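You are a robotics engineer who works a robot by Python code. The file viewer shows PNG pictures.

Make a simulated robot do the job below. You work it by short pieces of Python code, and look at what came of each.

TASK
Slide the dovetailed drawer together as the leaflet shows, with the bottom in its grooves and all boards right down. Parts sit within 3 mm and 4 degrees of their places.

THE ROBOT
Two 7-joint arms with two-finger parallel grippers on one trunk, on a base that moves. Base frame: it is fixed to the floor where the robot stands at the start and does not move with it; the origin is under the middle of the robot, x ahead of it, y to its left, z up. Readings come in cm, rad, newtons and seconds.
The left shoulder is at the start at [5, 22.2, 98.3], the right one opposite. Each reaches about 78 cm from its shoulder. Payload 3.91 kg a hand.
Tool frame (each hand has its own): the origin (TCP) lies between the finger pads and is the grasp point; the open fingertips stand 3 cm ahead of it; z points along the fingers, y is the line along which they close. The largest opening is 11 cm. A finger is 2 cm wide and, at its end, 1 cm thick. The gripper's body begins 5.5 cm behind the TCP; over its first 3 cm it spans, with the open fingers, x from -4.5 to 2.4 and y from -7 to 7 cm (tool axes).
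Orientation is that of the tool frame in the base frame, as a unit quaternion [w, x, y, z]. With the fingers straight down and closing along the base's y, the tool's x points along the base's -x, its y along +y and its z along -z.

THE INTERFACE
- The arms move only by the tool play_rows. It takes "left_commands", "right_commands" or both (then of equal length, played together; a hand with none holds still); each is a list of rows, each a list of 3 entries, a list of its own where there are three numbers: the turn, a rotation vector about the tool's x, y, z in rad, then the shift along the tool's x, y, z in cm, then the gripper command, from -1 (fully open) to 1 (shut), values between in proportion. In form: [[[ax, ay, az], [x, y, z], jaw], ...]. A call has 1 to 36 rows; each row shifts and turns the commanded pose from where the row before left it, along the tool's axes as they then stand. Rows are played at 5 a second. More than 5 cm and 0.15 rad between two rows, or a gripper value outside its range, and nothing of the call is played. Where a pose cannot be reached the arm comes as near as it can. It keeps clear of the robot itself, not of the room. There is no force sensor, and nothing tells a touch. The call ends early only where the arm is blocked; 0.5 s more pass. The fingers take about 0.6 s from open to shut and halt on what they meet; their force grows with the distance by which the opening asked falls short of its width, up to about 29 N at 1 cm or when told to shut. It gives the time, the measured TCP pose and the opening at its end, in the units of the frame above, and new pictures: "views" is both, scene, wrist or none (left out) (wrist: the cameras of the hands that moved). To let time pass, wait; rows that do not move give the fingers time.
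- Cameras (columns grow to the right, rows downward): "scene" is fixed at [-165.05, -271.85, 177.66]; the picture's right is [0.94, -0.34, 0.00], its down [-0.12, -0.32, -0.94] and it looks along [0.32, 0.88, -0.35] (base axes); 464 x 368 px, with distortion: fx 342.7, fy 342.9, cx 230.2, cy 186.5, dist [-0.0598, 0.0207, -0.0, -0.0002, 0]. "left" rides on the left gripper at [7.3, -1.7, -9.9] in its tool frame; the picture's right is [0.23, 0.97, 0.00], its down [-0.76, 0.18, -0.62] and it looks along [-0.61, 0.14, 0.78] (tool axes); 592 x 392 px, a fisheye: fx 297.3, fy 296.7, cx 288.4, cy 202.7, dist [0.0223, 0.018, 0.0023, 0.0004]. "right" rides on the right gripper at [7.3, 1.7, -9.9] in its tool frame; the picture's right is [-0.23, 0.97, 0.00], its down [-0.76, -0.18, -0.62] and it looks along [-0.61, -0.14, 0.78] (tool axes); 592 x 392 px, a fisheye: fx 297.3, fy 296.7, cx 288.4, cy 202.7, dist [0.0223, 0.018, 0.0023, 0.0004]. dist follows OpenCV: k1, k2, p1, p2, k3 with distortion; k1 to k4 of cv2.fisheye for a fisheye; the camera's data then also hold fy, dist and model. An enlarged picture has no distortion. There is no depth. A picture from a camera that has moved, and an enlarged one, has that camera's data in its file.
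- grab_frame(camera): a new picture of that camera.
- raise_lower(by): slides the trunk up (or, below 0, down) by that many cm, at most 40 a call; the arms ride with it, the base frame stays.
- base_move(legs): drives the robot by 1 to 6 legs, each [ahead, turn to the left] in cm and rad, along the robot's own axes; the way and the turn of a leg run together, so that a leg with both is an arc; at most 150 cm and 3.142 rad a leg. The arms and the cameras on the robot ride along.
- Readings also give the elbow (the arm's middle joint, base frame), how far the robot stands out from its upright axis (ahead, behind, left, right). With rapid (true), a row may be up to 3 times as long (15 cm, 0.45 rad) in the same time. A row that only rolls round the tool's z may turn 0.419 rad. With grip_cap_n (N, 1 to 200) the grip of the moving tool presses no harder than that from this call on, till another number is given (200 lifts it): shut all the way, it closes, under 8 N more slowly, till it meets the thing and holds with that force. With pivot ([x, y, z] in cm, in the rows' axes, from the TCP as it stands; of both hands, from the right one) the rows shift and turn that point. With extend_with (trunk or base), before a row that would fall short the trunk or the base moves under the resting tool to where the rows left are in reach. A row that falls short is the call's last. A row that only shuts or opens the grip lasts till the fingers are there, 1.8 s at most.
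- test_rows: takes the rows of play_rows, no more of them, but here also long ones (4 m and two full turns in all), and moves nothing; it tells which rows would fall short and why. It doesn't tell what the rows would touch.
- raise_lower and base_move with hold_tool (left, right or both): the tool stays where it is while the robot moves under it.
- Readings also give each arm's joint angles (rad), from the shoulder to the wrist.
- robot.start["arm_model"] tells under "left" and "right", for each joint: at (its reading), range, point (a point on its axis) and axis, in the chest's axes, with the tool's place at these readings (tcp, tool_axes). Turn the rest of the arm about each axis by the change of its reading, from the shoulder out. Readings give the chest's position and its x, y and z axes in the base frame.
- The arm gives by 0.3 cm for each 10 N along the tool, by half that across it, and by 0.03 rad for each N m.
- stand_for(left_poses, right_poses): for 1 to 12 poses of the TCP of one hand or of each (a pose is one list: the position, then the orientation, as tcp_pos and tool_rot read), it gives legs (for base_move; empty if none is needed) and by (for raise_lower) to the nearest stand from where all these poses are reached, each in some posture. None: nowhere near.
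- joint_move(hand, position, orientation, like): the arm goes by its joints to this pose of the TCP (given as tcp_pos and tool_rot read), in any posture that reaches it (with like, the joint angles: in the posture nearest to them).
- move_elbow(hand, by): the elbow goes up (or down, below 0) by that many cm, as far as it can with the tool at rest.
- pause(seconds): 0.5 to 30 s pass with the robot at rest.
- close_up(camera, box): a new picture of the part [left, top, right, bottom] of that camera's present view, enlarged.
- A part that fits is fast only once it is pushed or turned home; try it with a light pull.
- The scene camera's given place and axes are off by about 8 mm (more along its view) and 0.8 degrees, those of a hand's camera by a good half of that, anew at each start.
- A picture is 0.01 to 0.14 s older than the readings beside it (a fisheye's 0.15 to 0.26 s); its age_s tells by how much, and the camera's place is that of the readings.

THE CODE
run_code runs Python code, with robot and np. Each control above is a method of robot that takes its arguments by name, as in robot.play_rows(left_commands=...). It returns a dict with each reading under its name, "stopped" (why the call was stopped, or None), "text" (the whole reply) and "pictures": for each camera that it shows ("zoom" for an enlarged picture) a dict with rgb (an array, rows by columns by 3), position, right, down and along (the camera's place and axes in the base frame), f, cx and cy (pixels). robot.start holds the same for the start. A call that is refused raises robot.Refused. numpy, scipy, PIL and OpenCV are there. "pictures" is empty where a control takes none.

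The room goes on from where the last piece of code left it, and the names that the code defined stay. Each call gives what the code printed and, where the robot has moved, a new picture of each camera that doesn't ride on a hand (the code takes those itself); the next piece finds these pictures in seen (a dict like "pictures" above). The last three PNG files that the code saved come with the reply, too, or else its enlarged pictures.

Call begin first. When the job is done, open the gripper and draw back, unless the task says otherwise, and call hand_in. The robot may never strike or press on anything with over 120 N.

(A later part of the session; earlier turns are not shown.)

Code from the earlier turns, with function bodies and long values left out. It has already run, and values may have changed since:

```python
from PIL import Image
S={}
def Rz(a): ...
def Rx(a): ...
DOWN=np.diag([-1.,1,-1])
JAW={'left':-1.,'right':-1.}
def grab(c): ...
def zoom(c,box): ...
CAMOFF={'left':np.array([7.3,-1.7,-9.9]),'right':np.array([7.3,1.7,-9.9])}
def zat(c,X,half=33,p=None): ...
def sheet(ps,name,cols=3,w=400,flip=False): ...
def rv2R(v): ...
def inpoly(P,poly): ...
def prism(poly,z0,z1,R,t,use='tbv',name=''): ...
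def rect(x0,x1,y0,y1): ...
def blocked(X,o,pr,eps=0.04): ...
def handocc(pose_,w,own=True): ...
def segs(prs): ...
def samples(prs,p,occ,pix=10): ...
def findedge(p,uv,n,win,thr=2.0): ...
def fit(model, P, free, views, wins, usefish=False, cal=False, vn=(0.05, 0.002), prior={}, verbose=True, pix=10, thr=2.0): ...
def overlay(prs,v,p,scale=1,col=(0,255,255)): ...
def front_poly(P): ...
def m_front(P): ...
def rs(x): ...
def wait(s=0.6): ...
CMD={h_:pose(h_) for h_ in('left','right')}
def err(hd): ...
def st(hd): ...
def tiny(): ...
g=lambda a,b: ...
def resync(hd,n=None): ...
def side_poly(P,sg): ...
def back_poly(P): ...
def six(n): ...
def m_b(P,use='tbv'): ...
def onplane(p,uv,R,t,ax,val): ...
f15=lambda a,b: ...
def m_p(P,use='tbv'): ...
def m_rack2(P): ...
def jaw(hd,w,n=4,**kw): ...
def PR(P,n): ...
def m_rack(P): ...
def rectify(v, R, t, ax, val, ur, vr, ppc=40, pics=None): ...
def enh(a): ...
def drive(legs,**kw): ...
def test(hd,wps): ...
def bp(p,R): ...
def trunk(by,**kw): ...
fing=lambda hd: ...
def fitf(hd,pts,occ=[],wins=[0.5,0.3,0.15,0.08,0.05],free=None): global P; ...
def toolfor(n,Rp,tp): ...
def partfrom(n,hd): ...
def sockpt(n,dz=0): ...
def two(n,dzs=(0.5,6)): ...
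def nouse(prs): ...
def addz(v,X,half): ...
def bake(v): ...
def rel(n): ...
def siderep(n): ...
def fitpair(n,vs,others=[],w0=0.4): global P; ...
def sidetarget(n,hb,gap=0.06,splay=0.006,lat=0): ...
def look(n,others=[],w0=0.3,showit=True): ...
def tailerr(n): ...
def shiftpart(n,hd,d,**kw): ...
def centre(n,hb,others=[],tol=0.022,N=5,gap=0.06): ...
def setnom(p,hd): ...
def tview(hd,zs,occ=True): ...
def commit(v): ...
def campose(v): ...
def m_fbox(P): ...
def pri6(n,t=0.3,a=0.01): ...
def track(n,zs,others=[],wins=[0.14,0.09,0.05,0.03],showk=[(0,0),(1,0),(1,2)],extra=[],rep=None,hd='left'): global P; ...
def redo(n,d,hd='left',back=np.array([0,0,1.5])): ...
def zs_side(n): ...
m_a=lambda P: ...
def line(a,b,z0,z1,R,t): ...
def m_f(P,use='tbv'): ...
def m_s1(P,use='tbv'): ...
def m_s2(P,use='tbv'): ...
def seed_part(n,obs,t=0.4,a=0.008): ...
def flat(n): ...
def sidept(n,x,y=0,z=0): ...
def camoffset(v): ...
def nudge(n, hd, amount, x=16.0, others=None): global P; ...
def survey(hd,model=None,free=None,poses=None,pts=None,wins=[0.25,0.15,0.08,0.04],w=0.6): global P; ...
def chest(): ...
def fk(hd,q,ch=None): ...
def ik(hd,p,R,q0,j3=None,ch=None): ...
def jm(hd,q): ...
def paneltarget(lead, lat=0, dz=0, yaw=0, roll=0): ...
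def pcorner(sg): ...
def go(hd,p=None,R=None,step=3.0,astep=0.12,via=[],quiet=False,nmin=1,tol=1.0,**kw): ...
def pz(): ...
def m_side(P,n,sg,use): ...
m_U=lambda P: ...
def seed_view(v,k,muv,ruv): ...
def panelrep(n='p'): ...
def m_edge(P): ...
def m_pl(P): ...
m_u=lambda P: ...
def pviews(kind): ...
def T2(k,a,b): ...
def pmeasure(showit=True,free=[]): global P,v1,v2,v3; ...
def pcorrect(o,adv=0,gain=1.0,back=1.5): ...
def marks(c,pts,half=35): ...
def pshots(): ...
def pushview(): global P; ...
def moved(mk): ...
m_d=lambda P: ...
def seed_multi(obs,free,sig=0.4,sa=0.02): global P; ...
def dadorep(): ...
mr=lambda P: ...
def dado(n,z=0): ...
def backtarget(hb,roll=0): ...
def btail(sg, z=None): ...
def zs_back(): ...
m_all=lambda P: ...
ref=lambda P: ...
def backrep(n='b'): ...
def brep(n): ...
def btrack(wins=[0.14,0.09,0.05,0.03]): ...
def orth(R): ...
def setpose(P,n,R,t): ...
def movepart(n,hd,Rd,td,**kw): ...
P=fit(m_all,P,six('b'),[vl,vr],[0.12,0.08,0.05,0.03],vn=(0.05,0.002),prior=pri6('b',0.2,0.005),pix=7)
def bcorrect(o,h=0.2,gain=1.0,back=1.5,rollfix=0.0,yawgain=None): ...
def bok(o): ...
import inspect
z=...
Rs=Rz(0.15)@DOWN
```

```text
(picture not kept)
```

```python
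P['s1x']+=0.3; P['s2x']+=0.25; P['bx']+=0.35; P['fx']+=0.1; P['px']+=0.1; P['by']=-0.16; P['brol']=0; P['BH']=7.94
def zs_all():
    return [(sidept('s2',0),30),(sidept('s1',0),30),(dado('s2'),30),(dado('s1'),30),(sidept('s2',10,0,-3),45),(sidept('s1',10,0,-3),45),(np.array([61,0,87.]),45),(np.array([80.4,0,87.]),45),
            (sidept('s2',0,0,-7),30),(sidept('s1',0,0,-7),30),(dado('s2',-7),30),(dado('s1',-7),30)]
FV=[]
FV.append(tview('right',zs_all()))
FV.append(tview('left',zs_all()))
jaw('left',0.6,3)
for p in [(66,14,99),(69,6,106),(68,-2,106),(60,-2,106)]:
    try:
        go('left',list(p),step=2.5,quiet=True); wait(); FV.append(tview('left',zs_all()))
    except RuntimeError as e: print(p,e); break
st('left')
sheet([v['fish'] for v in FV],'b.png',3,592,True)
```

```text
left p [ 62.     8.37 101.2 ] err [-0.   -0.13  0.2 ] [ 1.  0. -3.] w 0.54 q [ 2.26  0.27 -2.27  1.55 -0.84  1.22  2.46] elb [ 44.  29. 129.] 
left p [ 59.96  -2.06 106.29] err [-0.04 -0.06  0.29] [ 1.  0. -2.] w 0.54 q [ 2.22  0.06 -2.03  1.33 -0.83  1.4   2.62] elb [ 45.  22. 129.]
at 773 s; pictures: scene, b.png
```

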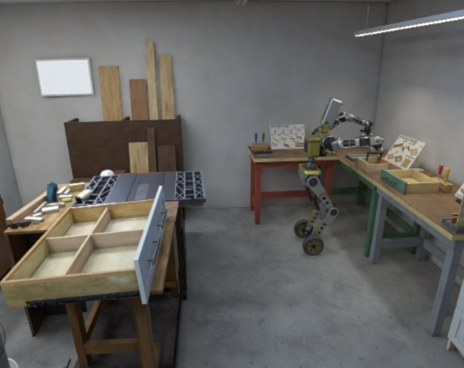

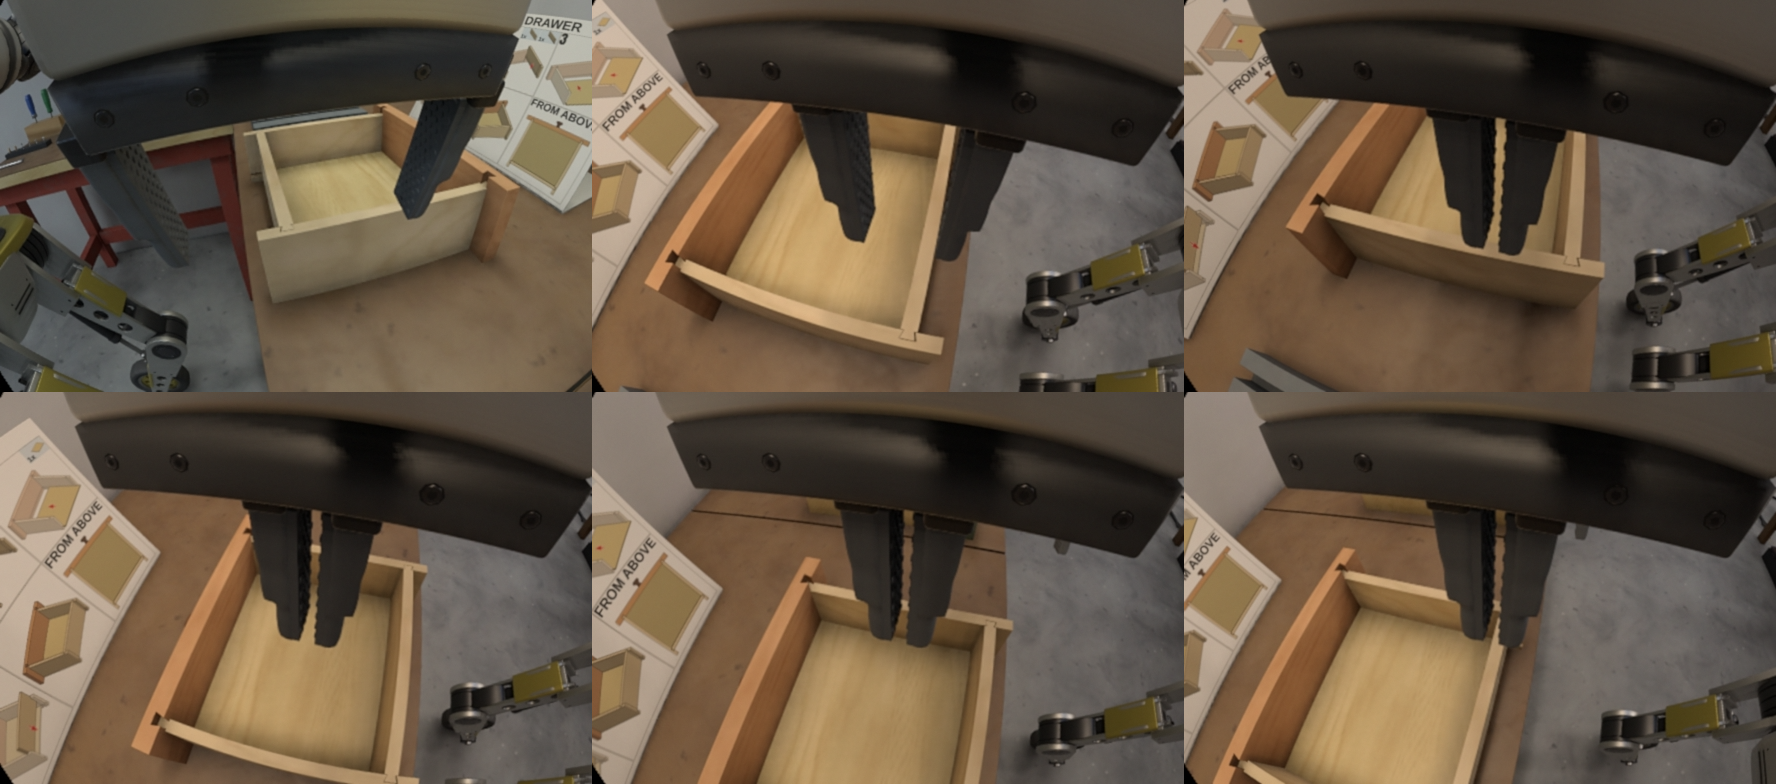

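```python
import copy
P0=copy.deepcopy(P)
mm=lambda P:m_U(P)+m_b(P)
free=['fx','fy','fyaw']+six('s1')+six('s2')+six('b')
pr={'fx':0.3,'fy':0.3,'fyaw':0.02}; 
for n in('s1','s2','b'): pr.update(pri6(n,0.3,0.02))
# first the camera offsets, then everything
for v in FV: fit(mm,P,[],[v],[0.4,0.25,0.15],vn=(0.2,0.005),verbose=False); bake(v)
P=fit(mm,P,free,FV,[0.3,0.2,0.12,0.07,0.04],vn=(0.08,0.003),prior=pr,pix=8)
for v in FV: bake(v)
siderep('s1'); siderep('s2'); backrep()
Rr,tr=rel('b'); print('back in front frame',np.round(tr,3),np.round(Rr,4))
sheet([overlay(mm(P),FV[a],FV[a]['pics'][b]) for a,b in [(0,1),(0,3),(1,0),(3,0),(4,0),(4,1)]],'b.png',3,592,True)
```

```text
n 12568 med|r| mm 0.045 inl 0.98 fx=80.400(0.033) fy=-0.173(0.037) fyaw=-0.003(0.001) s1x=80.336(0.036) s1y=-11.966(0.037) s1z=89.775(0.004) s1yaw=0.005(0.001) s1pit=-0.002(0.000) s1rol=0.007(0.000) s2x=80.460(0.033) s2y=11.673(0.037) s2z=89.807(0.005) s2yaw=0.011(0.001) s2pit=-0.002(0.000) s2rol=0.001(0.000) bx=61.058(0.032) by=-0.092(0.032) bz=89.827(0.008) byaw=-0.001(0.001) bpit=-0.001(0.000) brol=0.002(0.000)
s1 tail bottom (gap,lat,z) [-0.018, -0.105, -0.059] top [-0.002, -0.047, 7.881] dado top [19.389, 0.007, 7.84] rot mrad [-7.3  2.   2.7]
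s2 tail bottom (gap,lat,z) [-0.009, -0.018, -0.027] top [0.005, -0.01, 7.913] dado top [19.396, 0.126, 7.877] rot mrad [-1.   1.8  6.9]
tails (rearward of dado centre, shoulder gap, above side top): L [-0.054, -0.046, -7.828] R [-0.042, 0.047, -7.909] rot mrad W [ 5.  -1.6 -0.5]
back in front frame [19.34  0.03  7.93] [[ 0.   -1.    0.  ]
 [ 1.    0.    0.01]
 [-0.01  0.    1.  ]]
at 773 s; pictures: b.png
```

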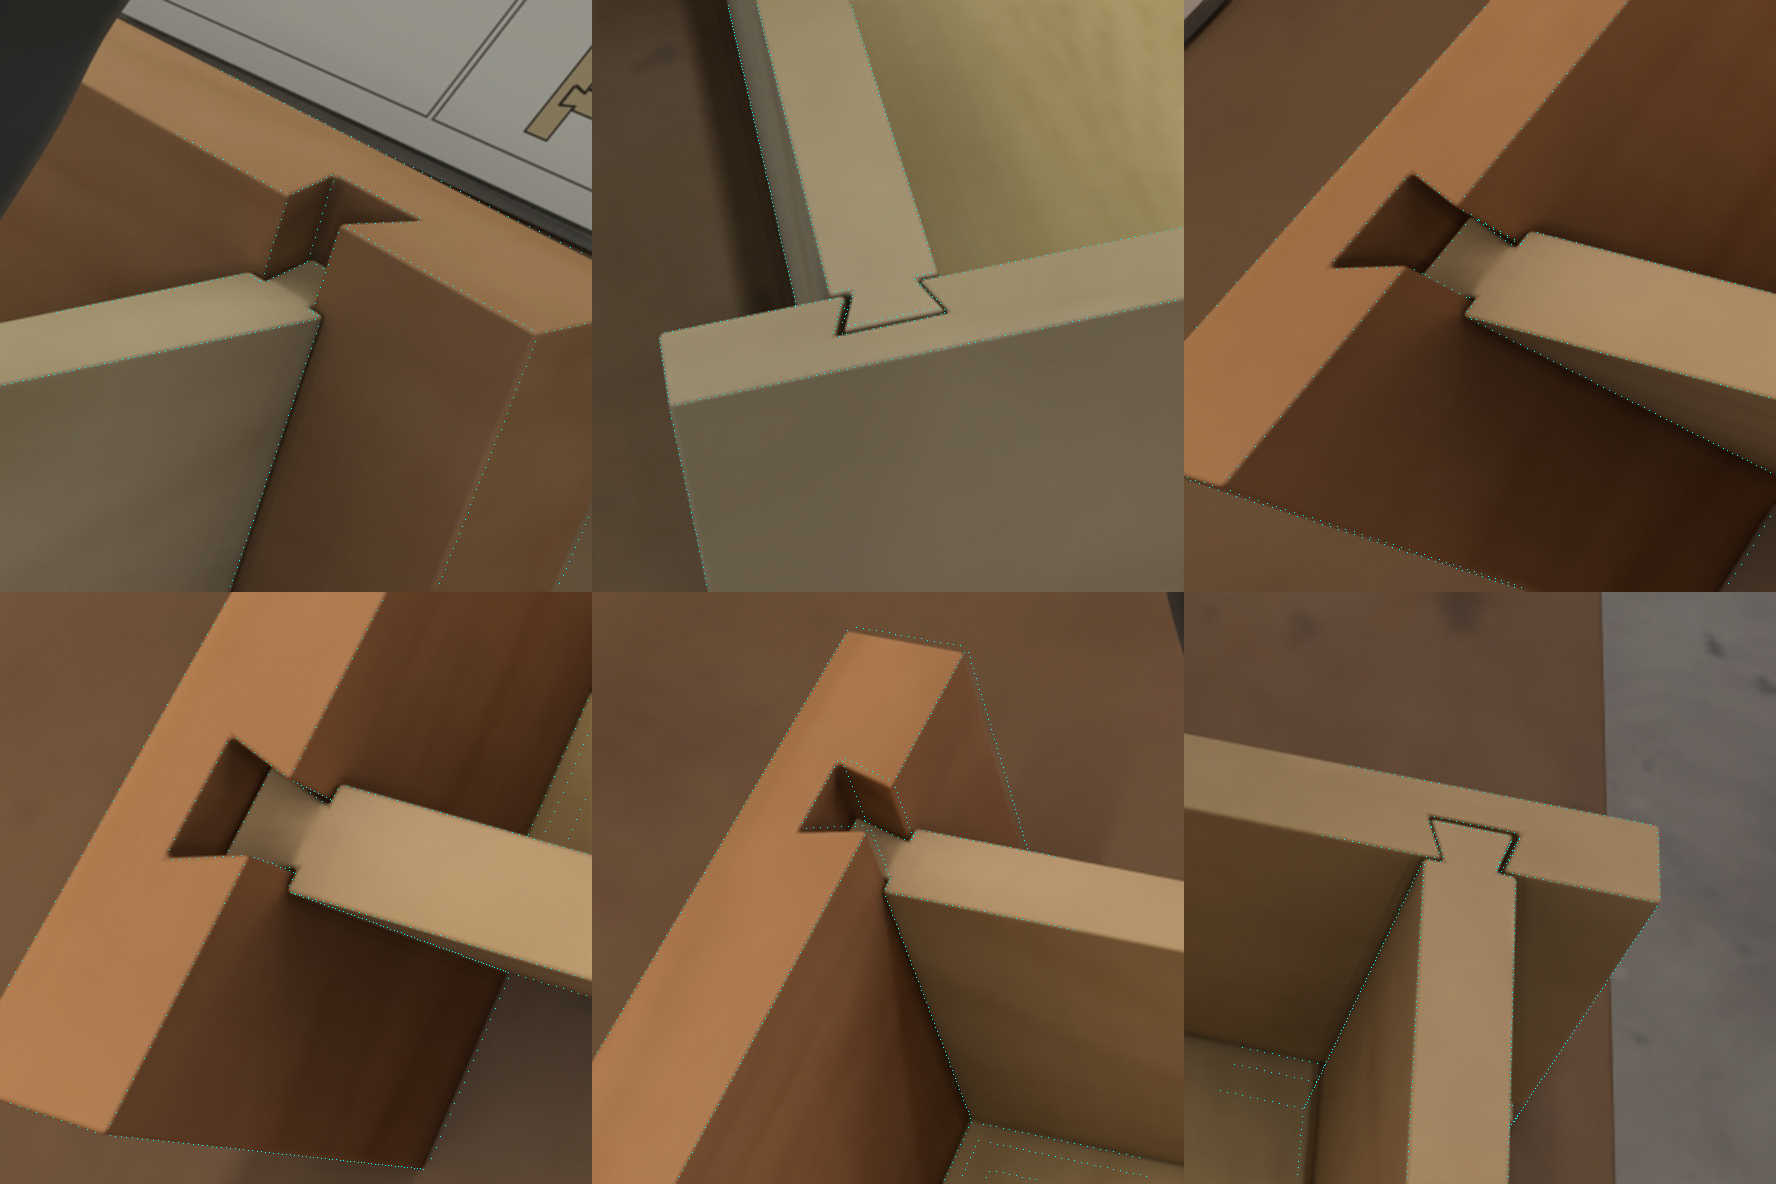

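```python
go('left',[66,0,104],step=2.5,quiet=True); wait()
pts=[[61.6,-10.8,83.5],[61.6,10.5,83.5],[80.3,-11,83.5],[80.3,10.6,83.5]]
z=[zat('left',np.array(p),30) for p in pts]
sheet(z,'b.png',2,600,True)
r=grab('right'); l=grab('left')
zz=[zoom('right',[0,170,130,370]),zoom('left',[440,40,592,330])]
sheet(zz,'c.png',2,700,True)
```

```text
at 774 s; pictures: scene, b.png, c.png
```

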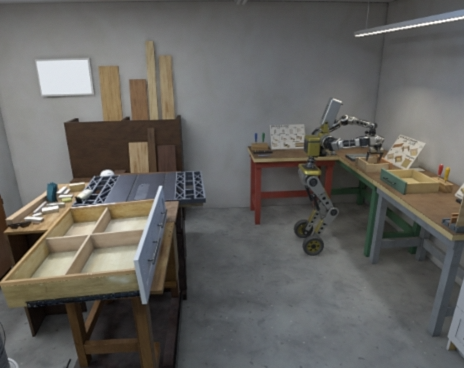

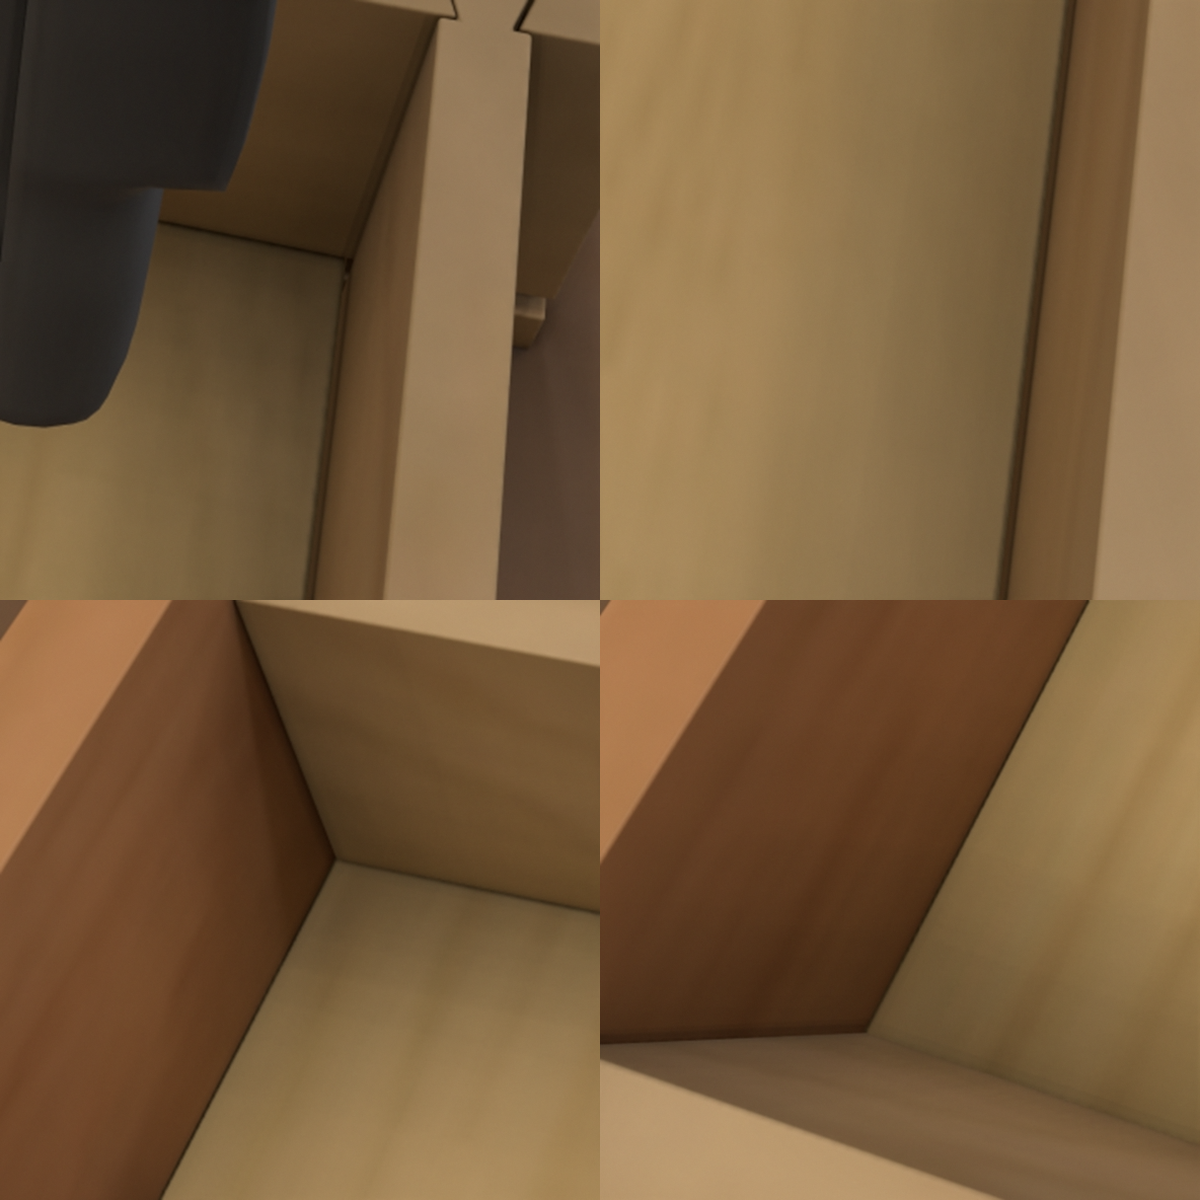

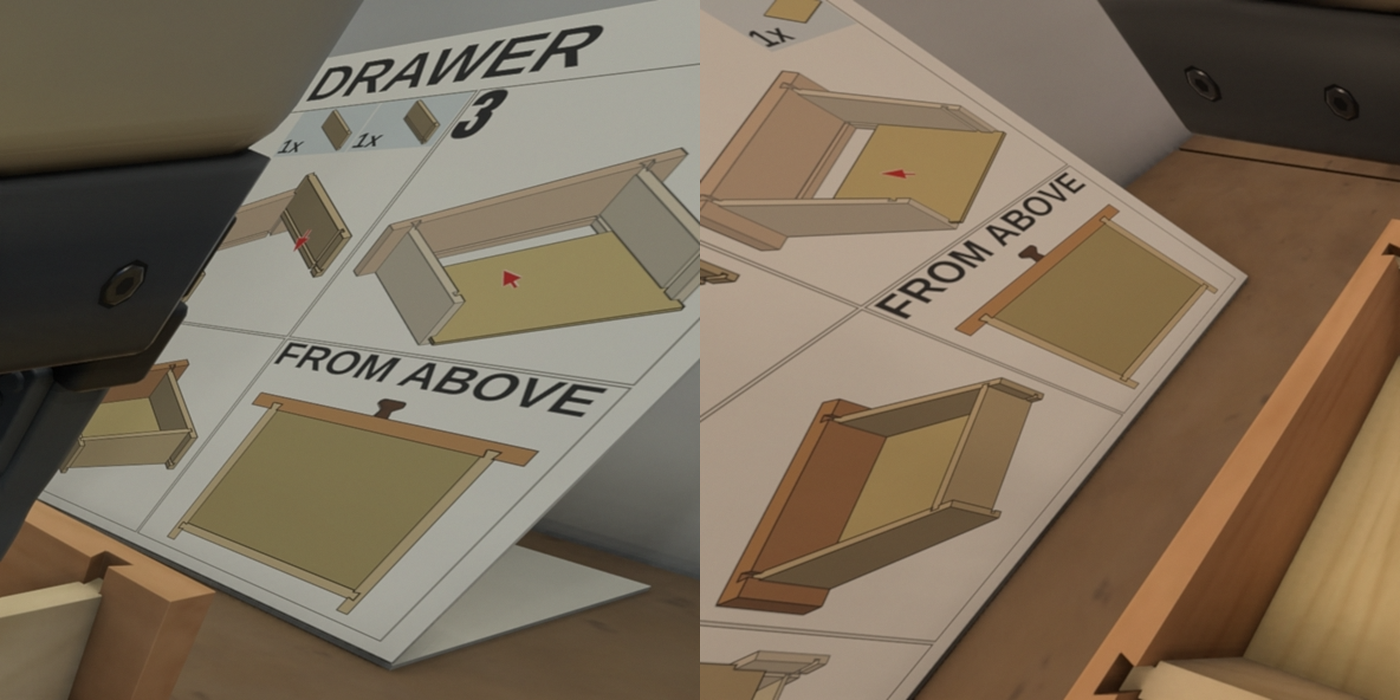

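```python
jaw('left',10.9,4)
go('left',[50,6,106],step=2.5); wait()
l=grab('left')
z=[l,zat('left',np.array([60.4,9,82.5]),40),zat('left',np.array([60.4,0,82.5]),40)]
sheet(z,'b.png',3,592,True)
test('right',[(CMD['right'][0]+[-12,-4,10],CMD['right'][1])])
test('left',[(np.array([45,18,109.]),CMD['left'][1])])
print(S['right_width'],JAW)
```

```text
left p [ 66.24   0.1  104.35] err [0.24 0.1  0.35] [ 1.  0. -2.] w 10.88 q [ 2.1   0.03 -2.07  1.09 -0.88  1.45  2.44] elb [ 47.  21. 126.] 
left p [ 50.09   6.13 106.27] err [0.09 0.13 0.27] [ 2. -2. -3.] w 10.88 q [ 2.44  0.39 -2.05  1.94 -0.84  1.27  2.8 ] elb [ 39.  32. 132.] 
every row is in reach
every row is in reach
11.0 {'left': -0.9818181818181819, 'right': -1}
at 778 s; pictures: scene, b.png
```

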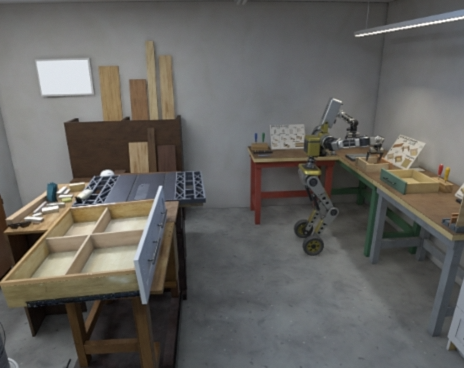

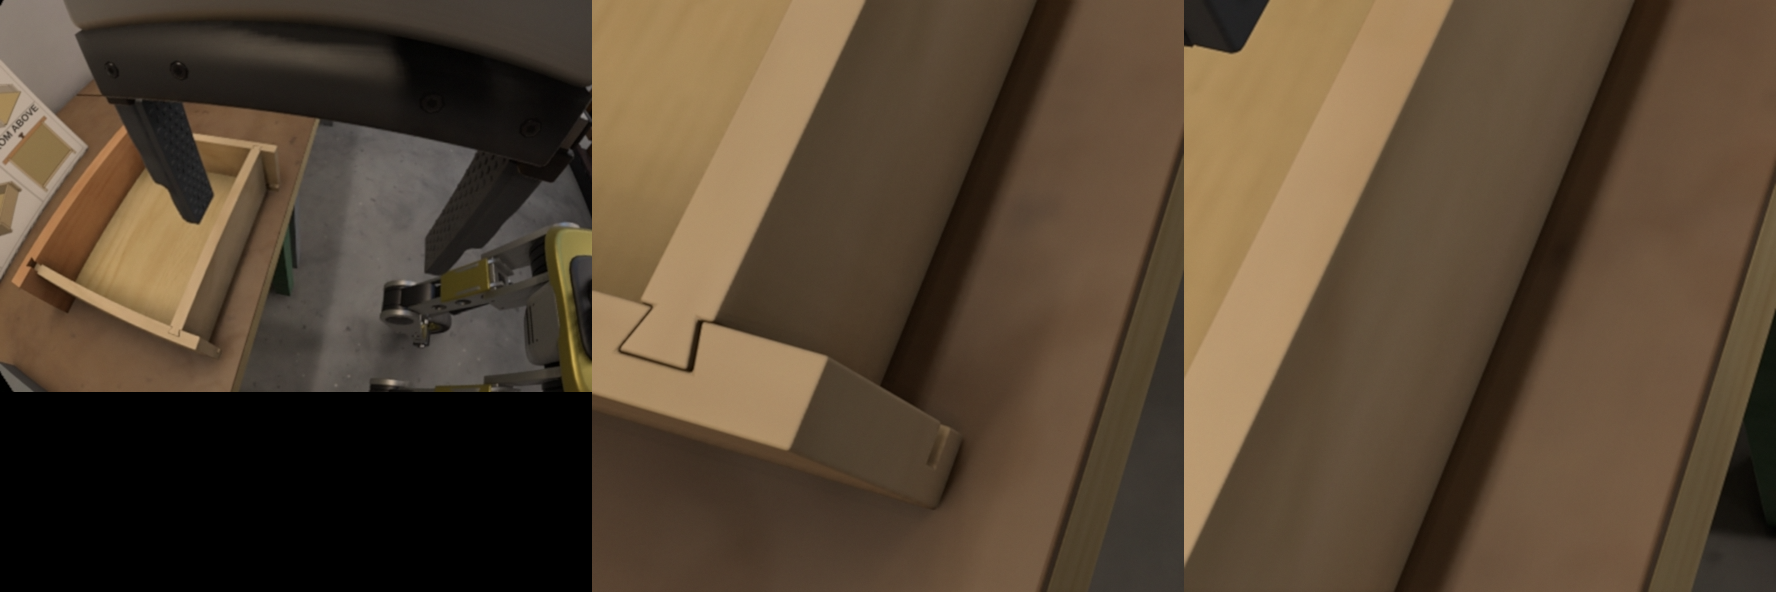

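```python
zs=[(np.array([60.4,9,82.5]),40),(np.array([60.4,0,82.5]),40),(np.array([60,-11,83.]),25),(dado('s1'),30),(dado('s2'),30),(sidept('s2',0),30)]
v1=tview('left',zs); fit(mm,P,[],[v1],[0.4,0.25,0.15,0.07],vn=(0.2,0.005)); bake(v1)
test('left',[(np.array([45,2,92.]),CMD['left'][1])])
sheet([overlay(mm(P),v1,v1['pics'][k]) for k in (0,1,2)],'b.png',3,592,True)
```

```text
n 804 med|r| mm 0.133 inl 0.75 
every row is in reach
at 778 s; pictures: scene, b.png
```

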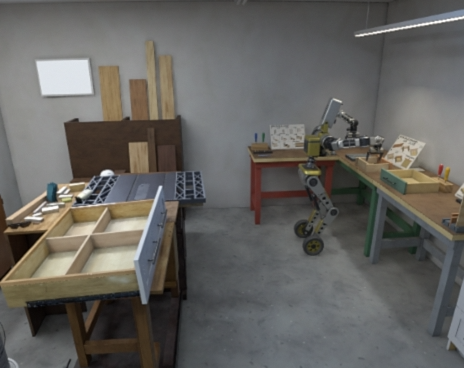

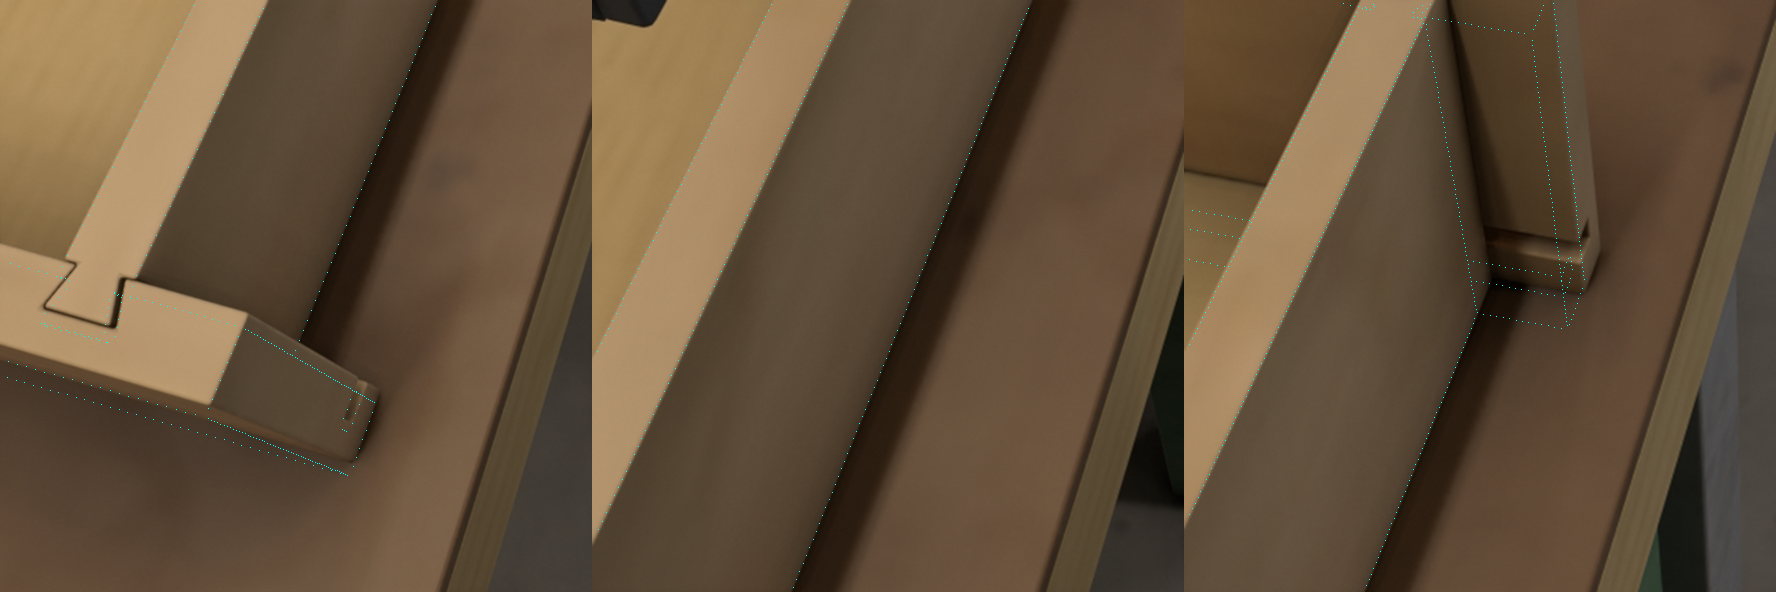

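```python
go('left',[44,4,106],step=2.5,quiet=True)
go('left',[44,4,94],step=2.5); wait()
z=[zat('left',np.array([60,-11.5,83.]),16),zat('left',np.array([60,10.5,83.]),25),zat('left',np.array([60,-11.5,88.]),20)]
sheet(z+[grab('left')],'b.png',2,650,True)
```

```text
left p [43.96  4.12 94.03] err [-0.04  0.12  0.03] [ 1.  0. -3.] w 10.88 q [ 2.47  0.1  -2.3   2.22 -0.91  0.72  3.02] elb [ 40.  24. 134.]
at 781 s; pictures: scene, b.png
```

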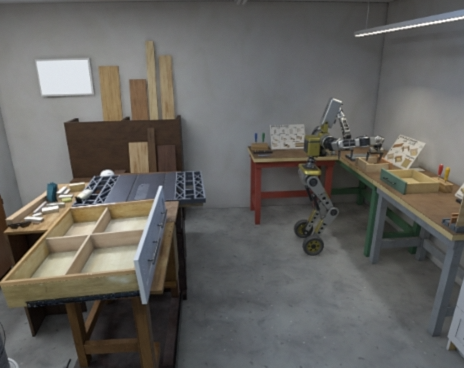

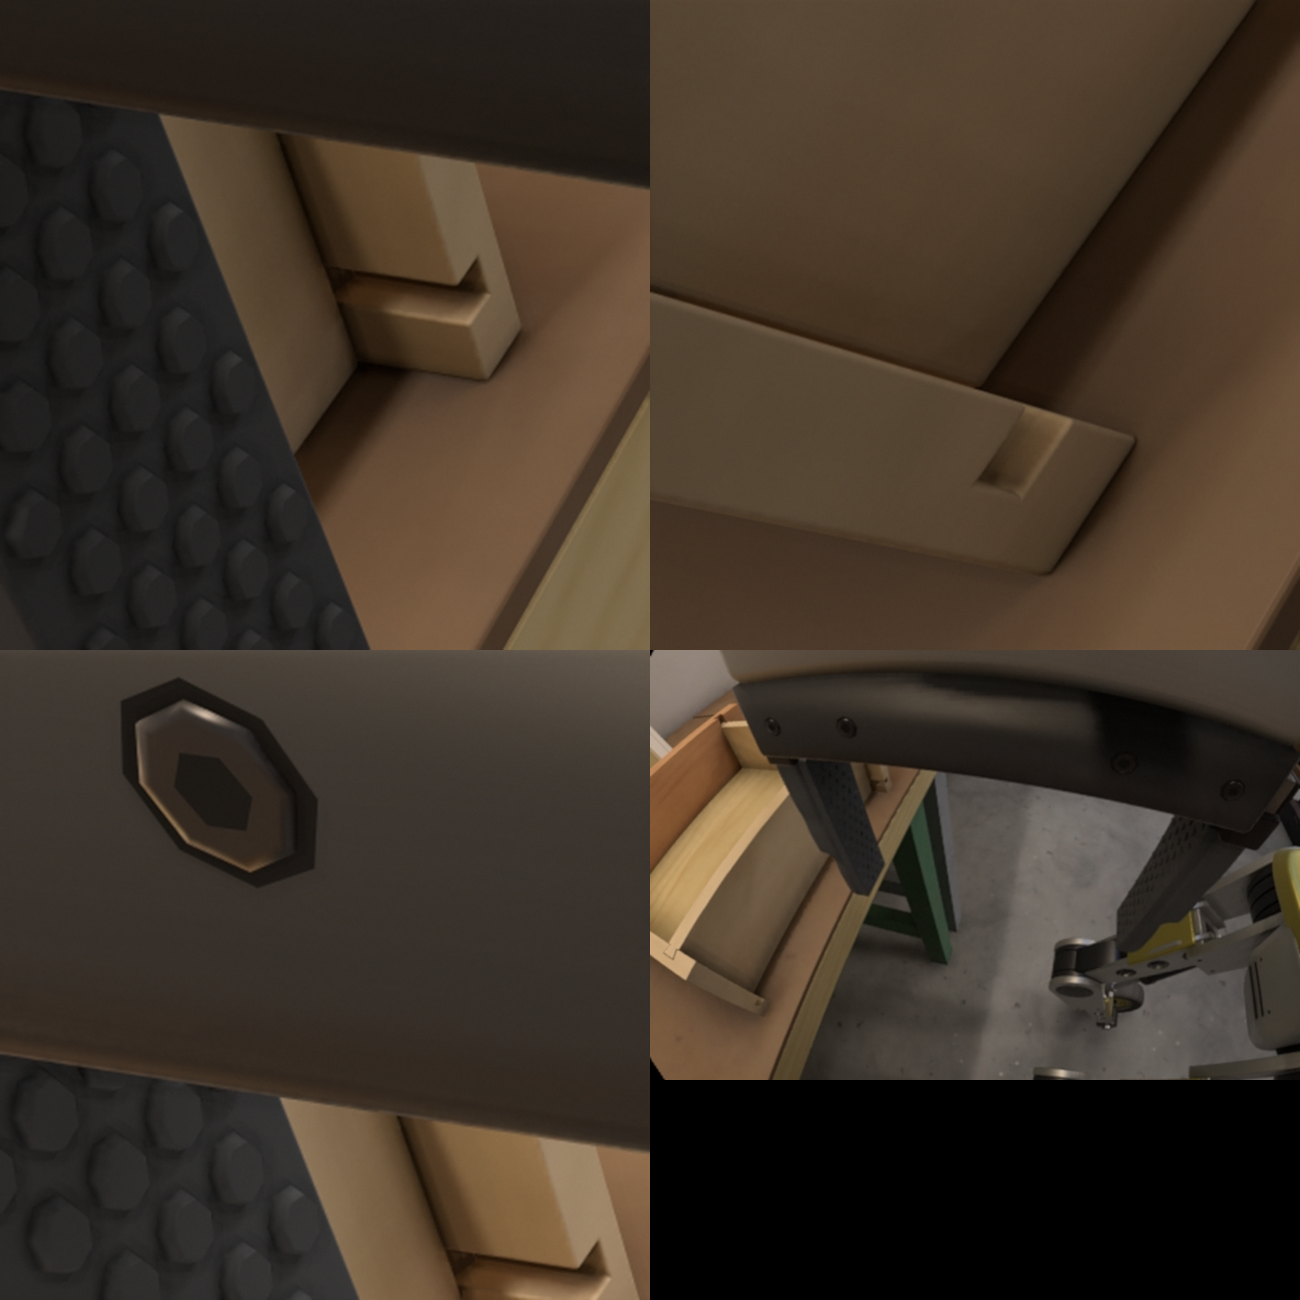

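```python
go('left',[44,4,106],step=2.5,quiet=True)
go('left',[45,18,109],step=2.5)
go('right',CMD['right'][0]+[0,0,10],step=2.5,quiet=True)
go('right',CMD['right'][0]+[-12,-4,0],step=2.5); wait(1.5)
s=zoom('scene',[290,90,464,228])
sheet([grab('left'),grab('right')],'b.png',2,750,True); Image.fromarray(s['rgb']).save('c.png')
```

```text
left p [ 45.18  17.77 109.2 ] err [ 0.18 -0.23  0.2 ] [ 0. -1. -3.] w 10.88 q [ 2.66  0.84 -2.13  2.2  -0.84  1.48  2.69] elb [ 31.  43. 130.] 
right p [ 48.61 -23.74 108.26] err [-0.09  0.01  0.06] [ 1. -3. -4.] w 11.0 q [ 2.28  1.26 -1.83  2.1  -0.95  1.55  2.46] elb [ 29. -50. 118.]
at 789 s; pictures: scene, b.png, c.png
```

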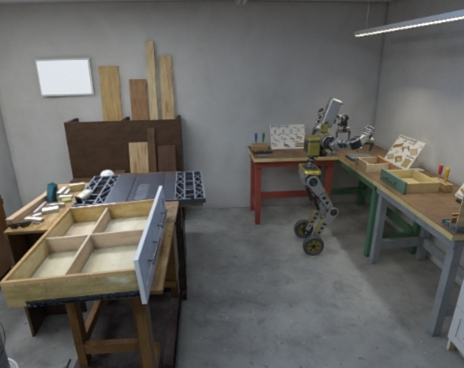

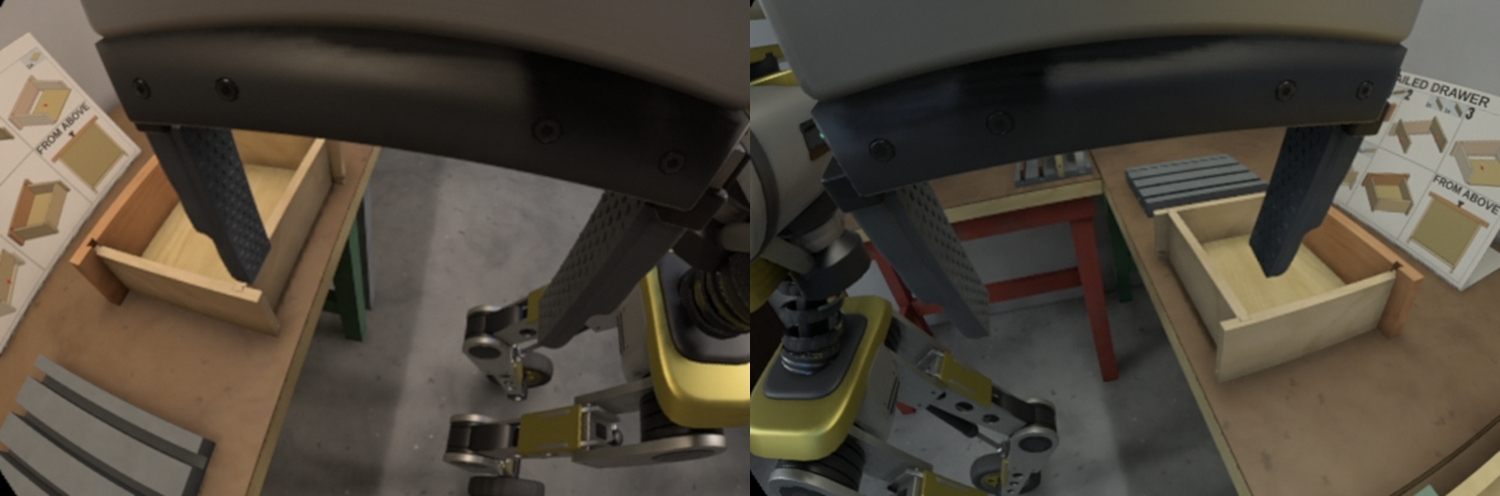

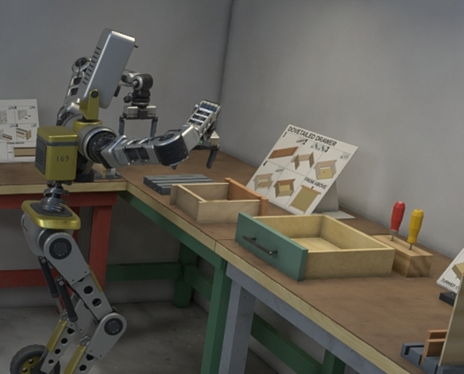

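Request:
hand_in()

```text
Handed in.
```

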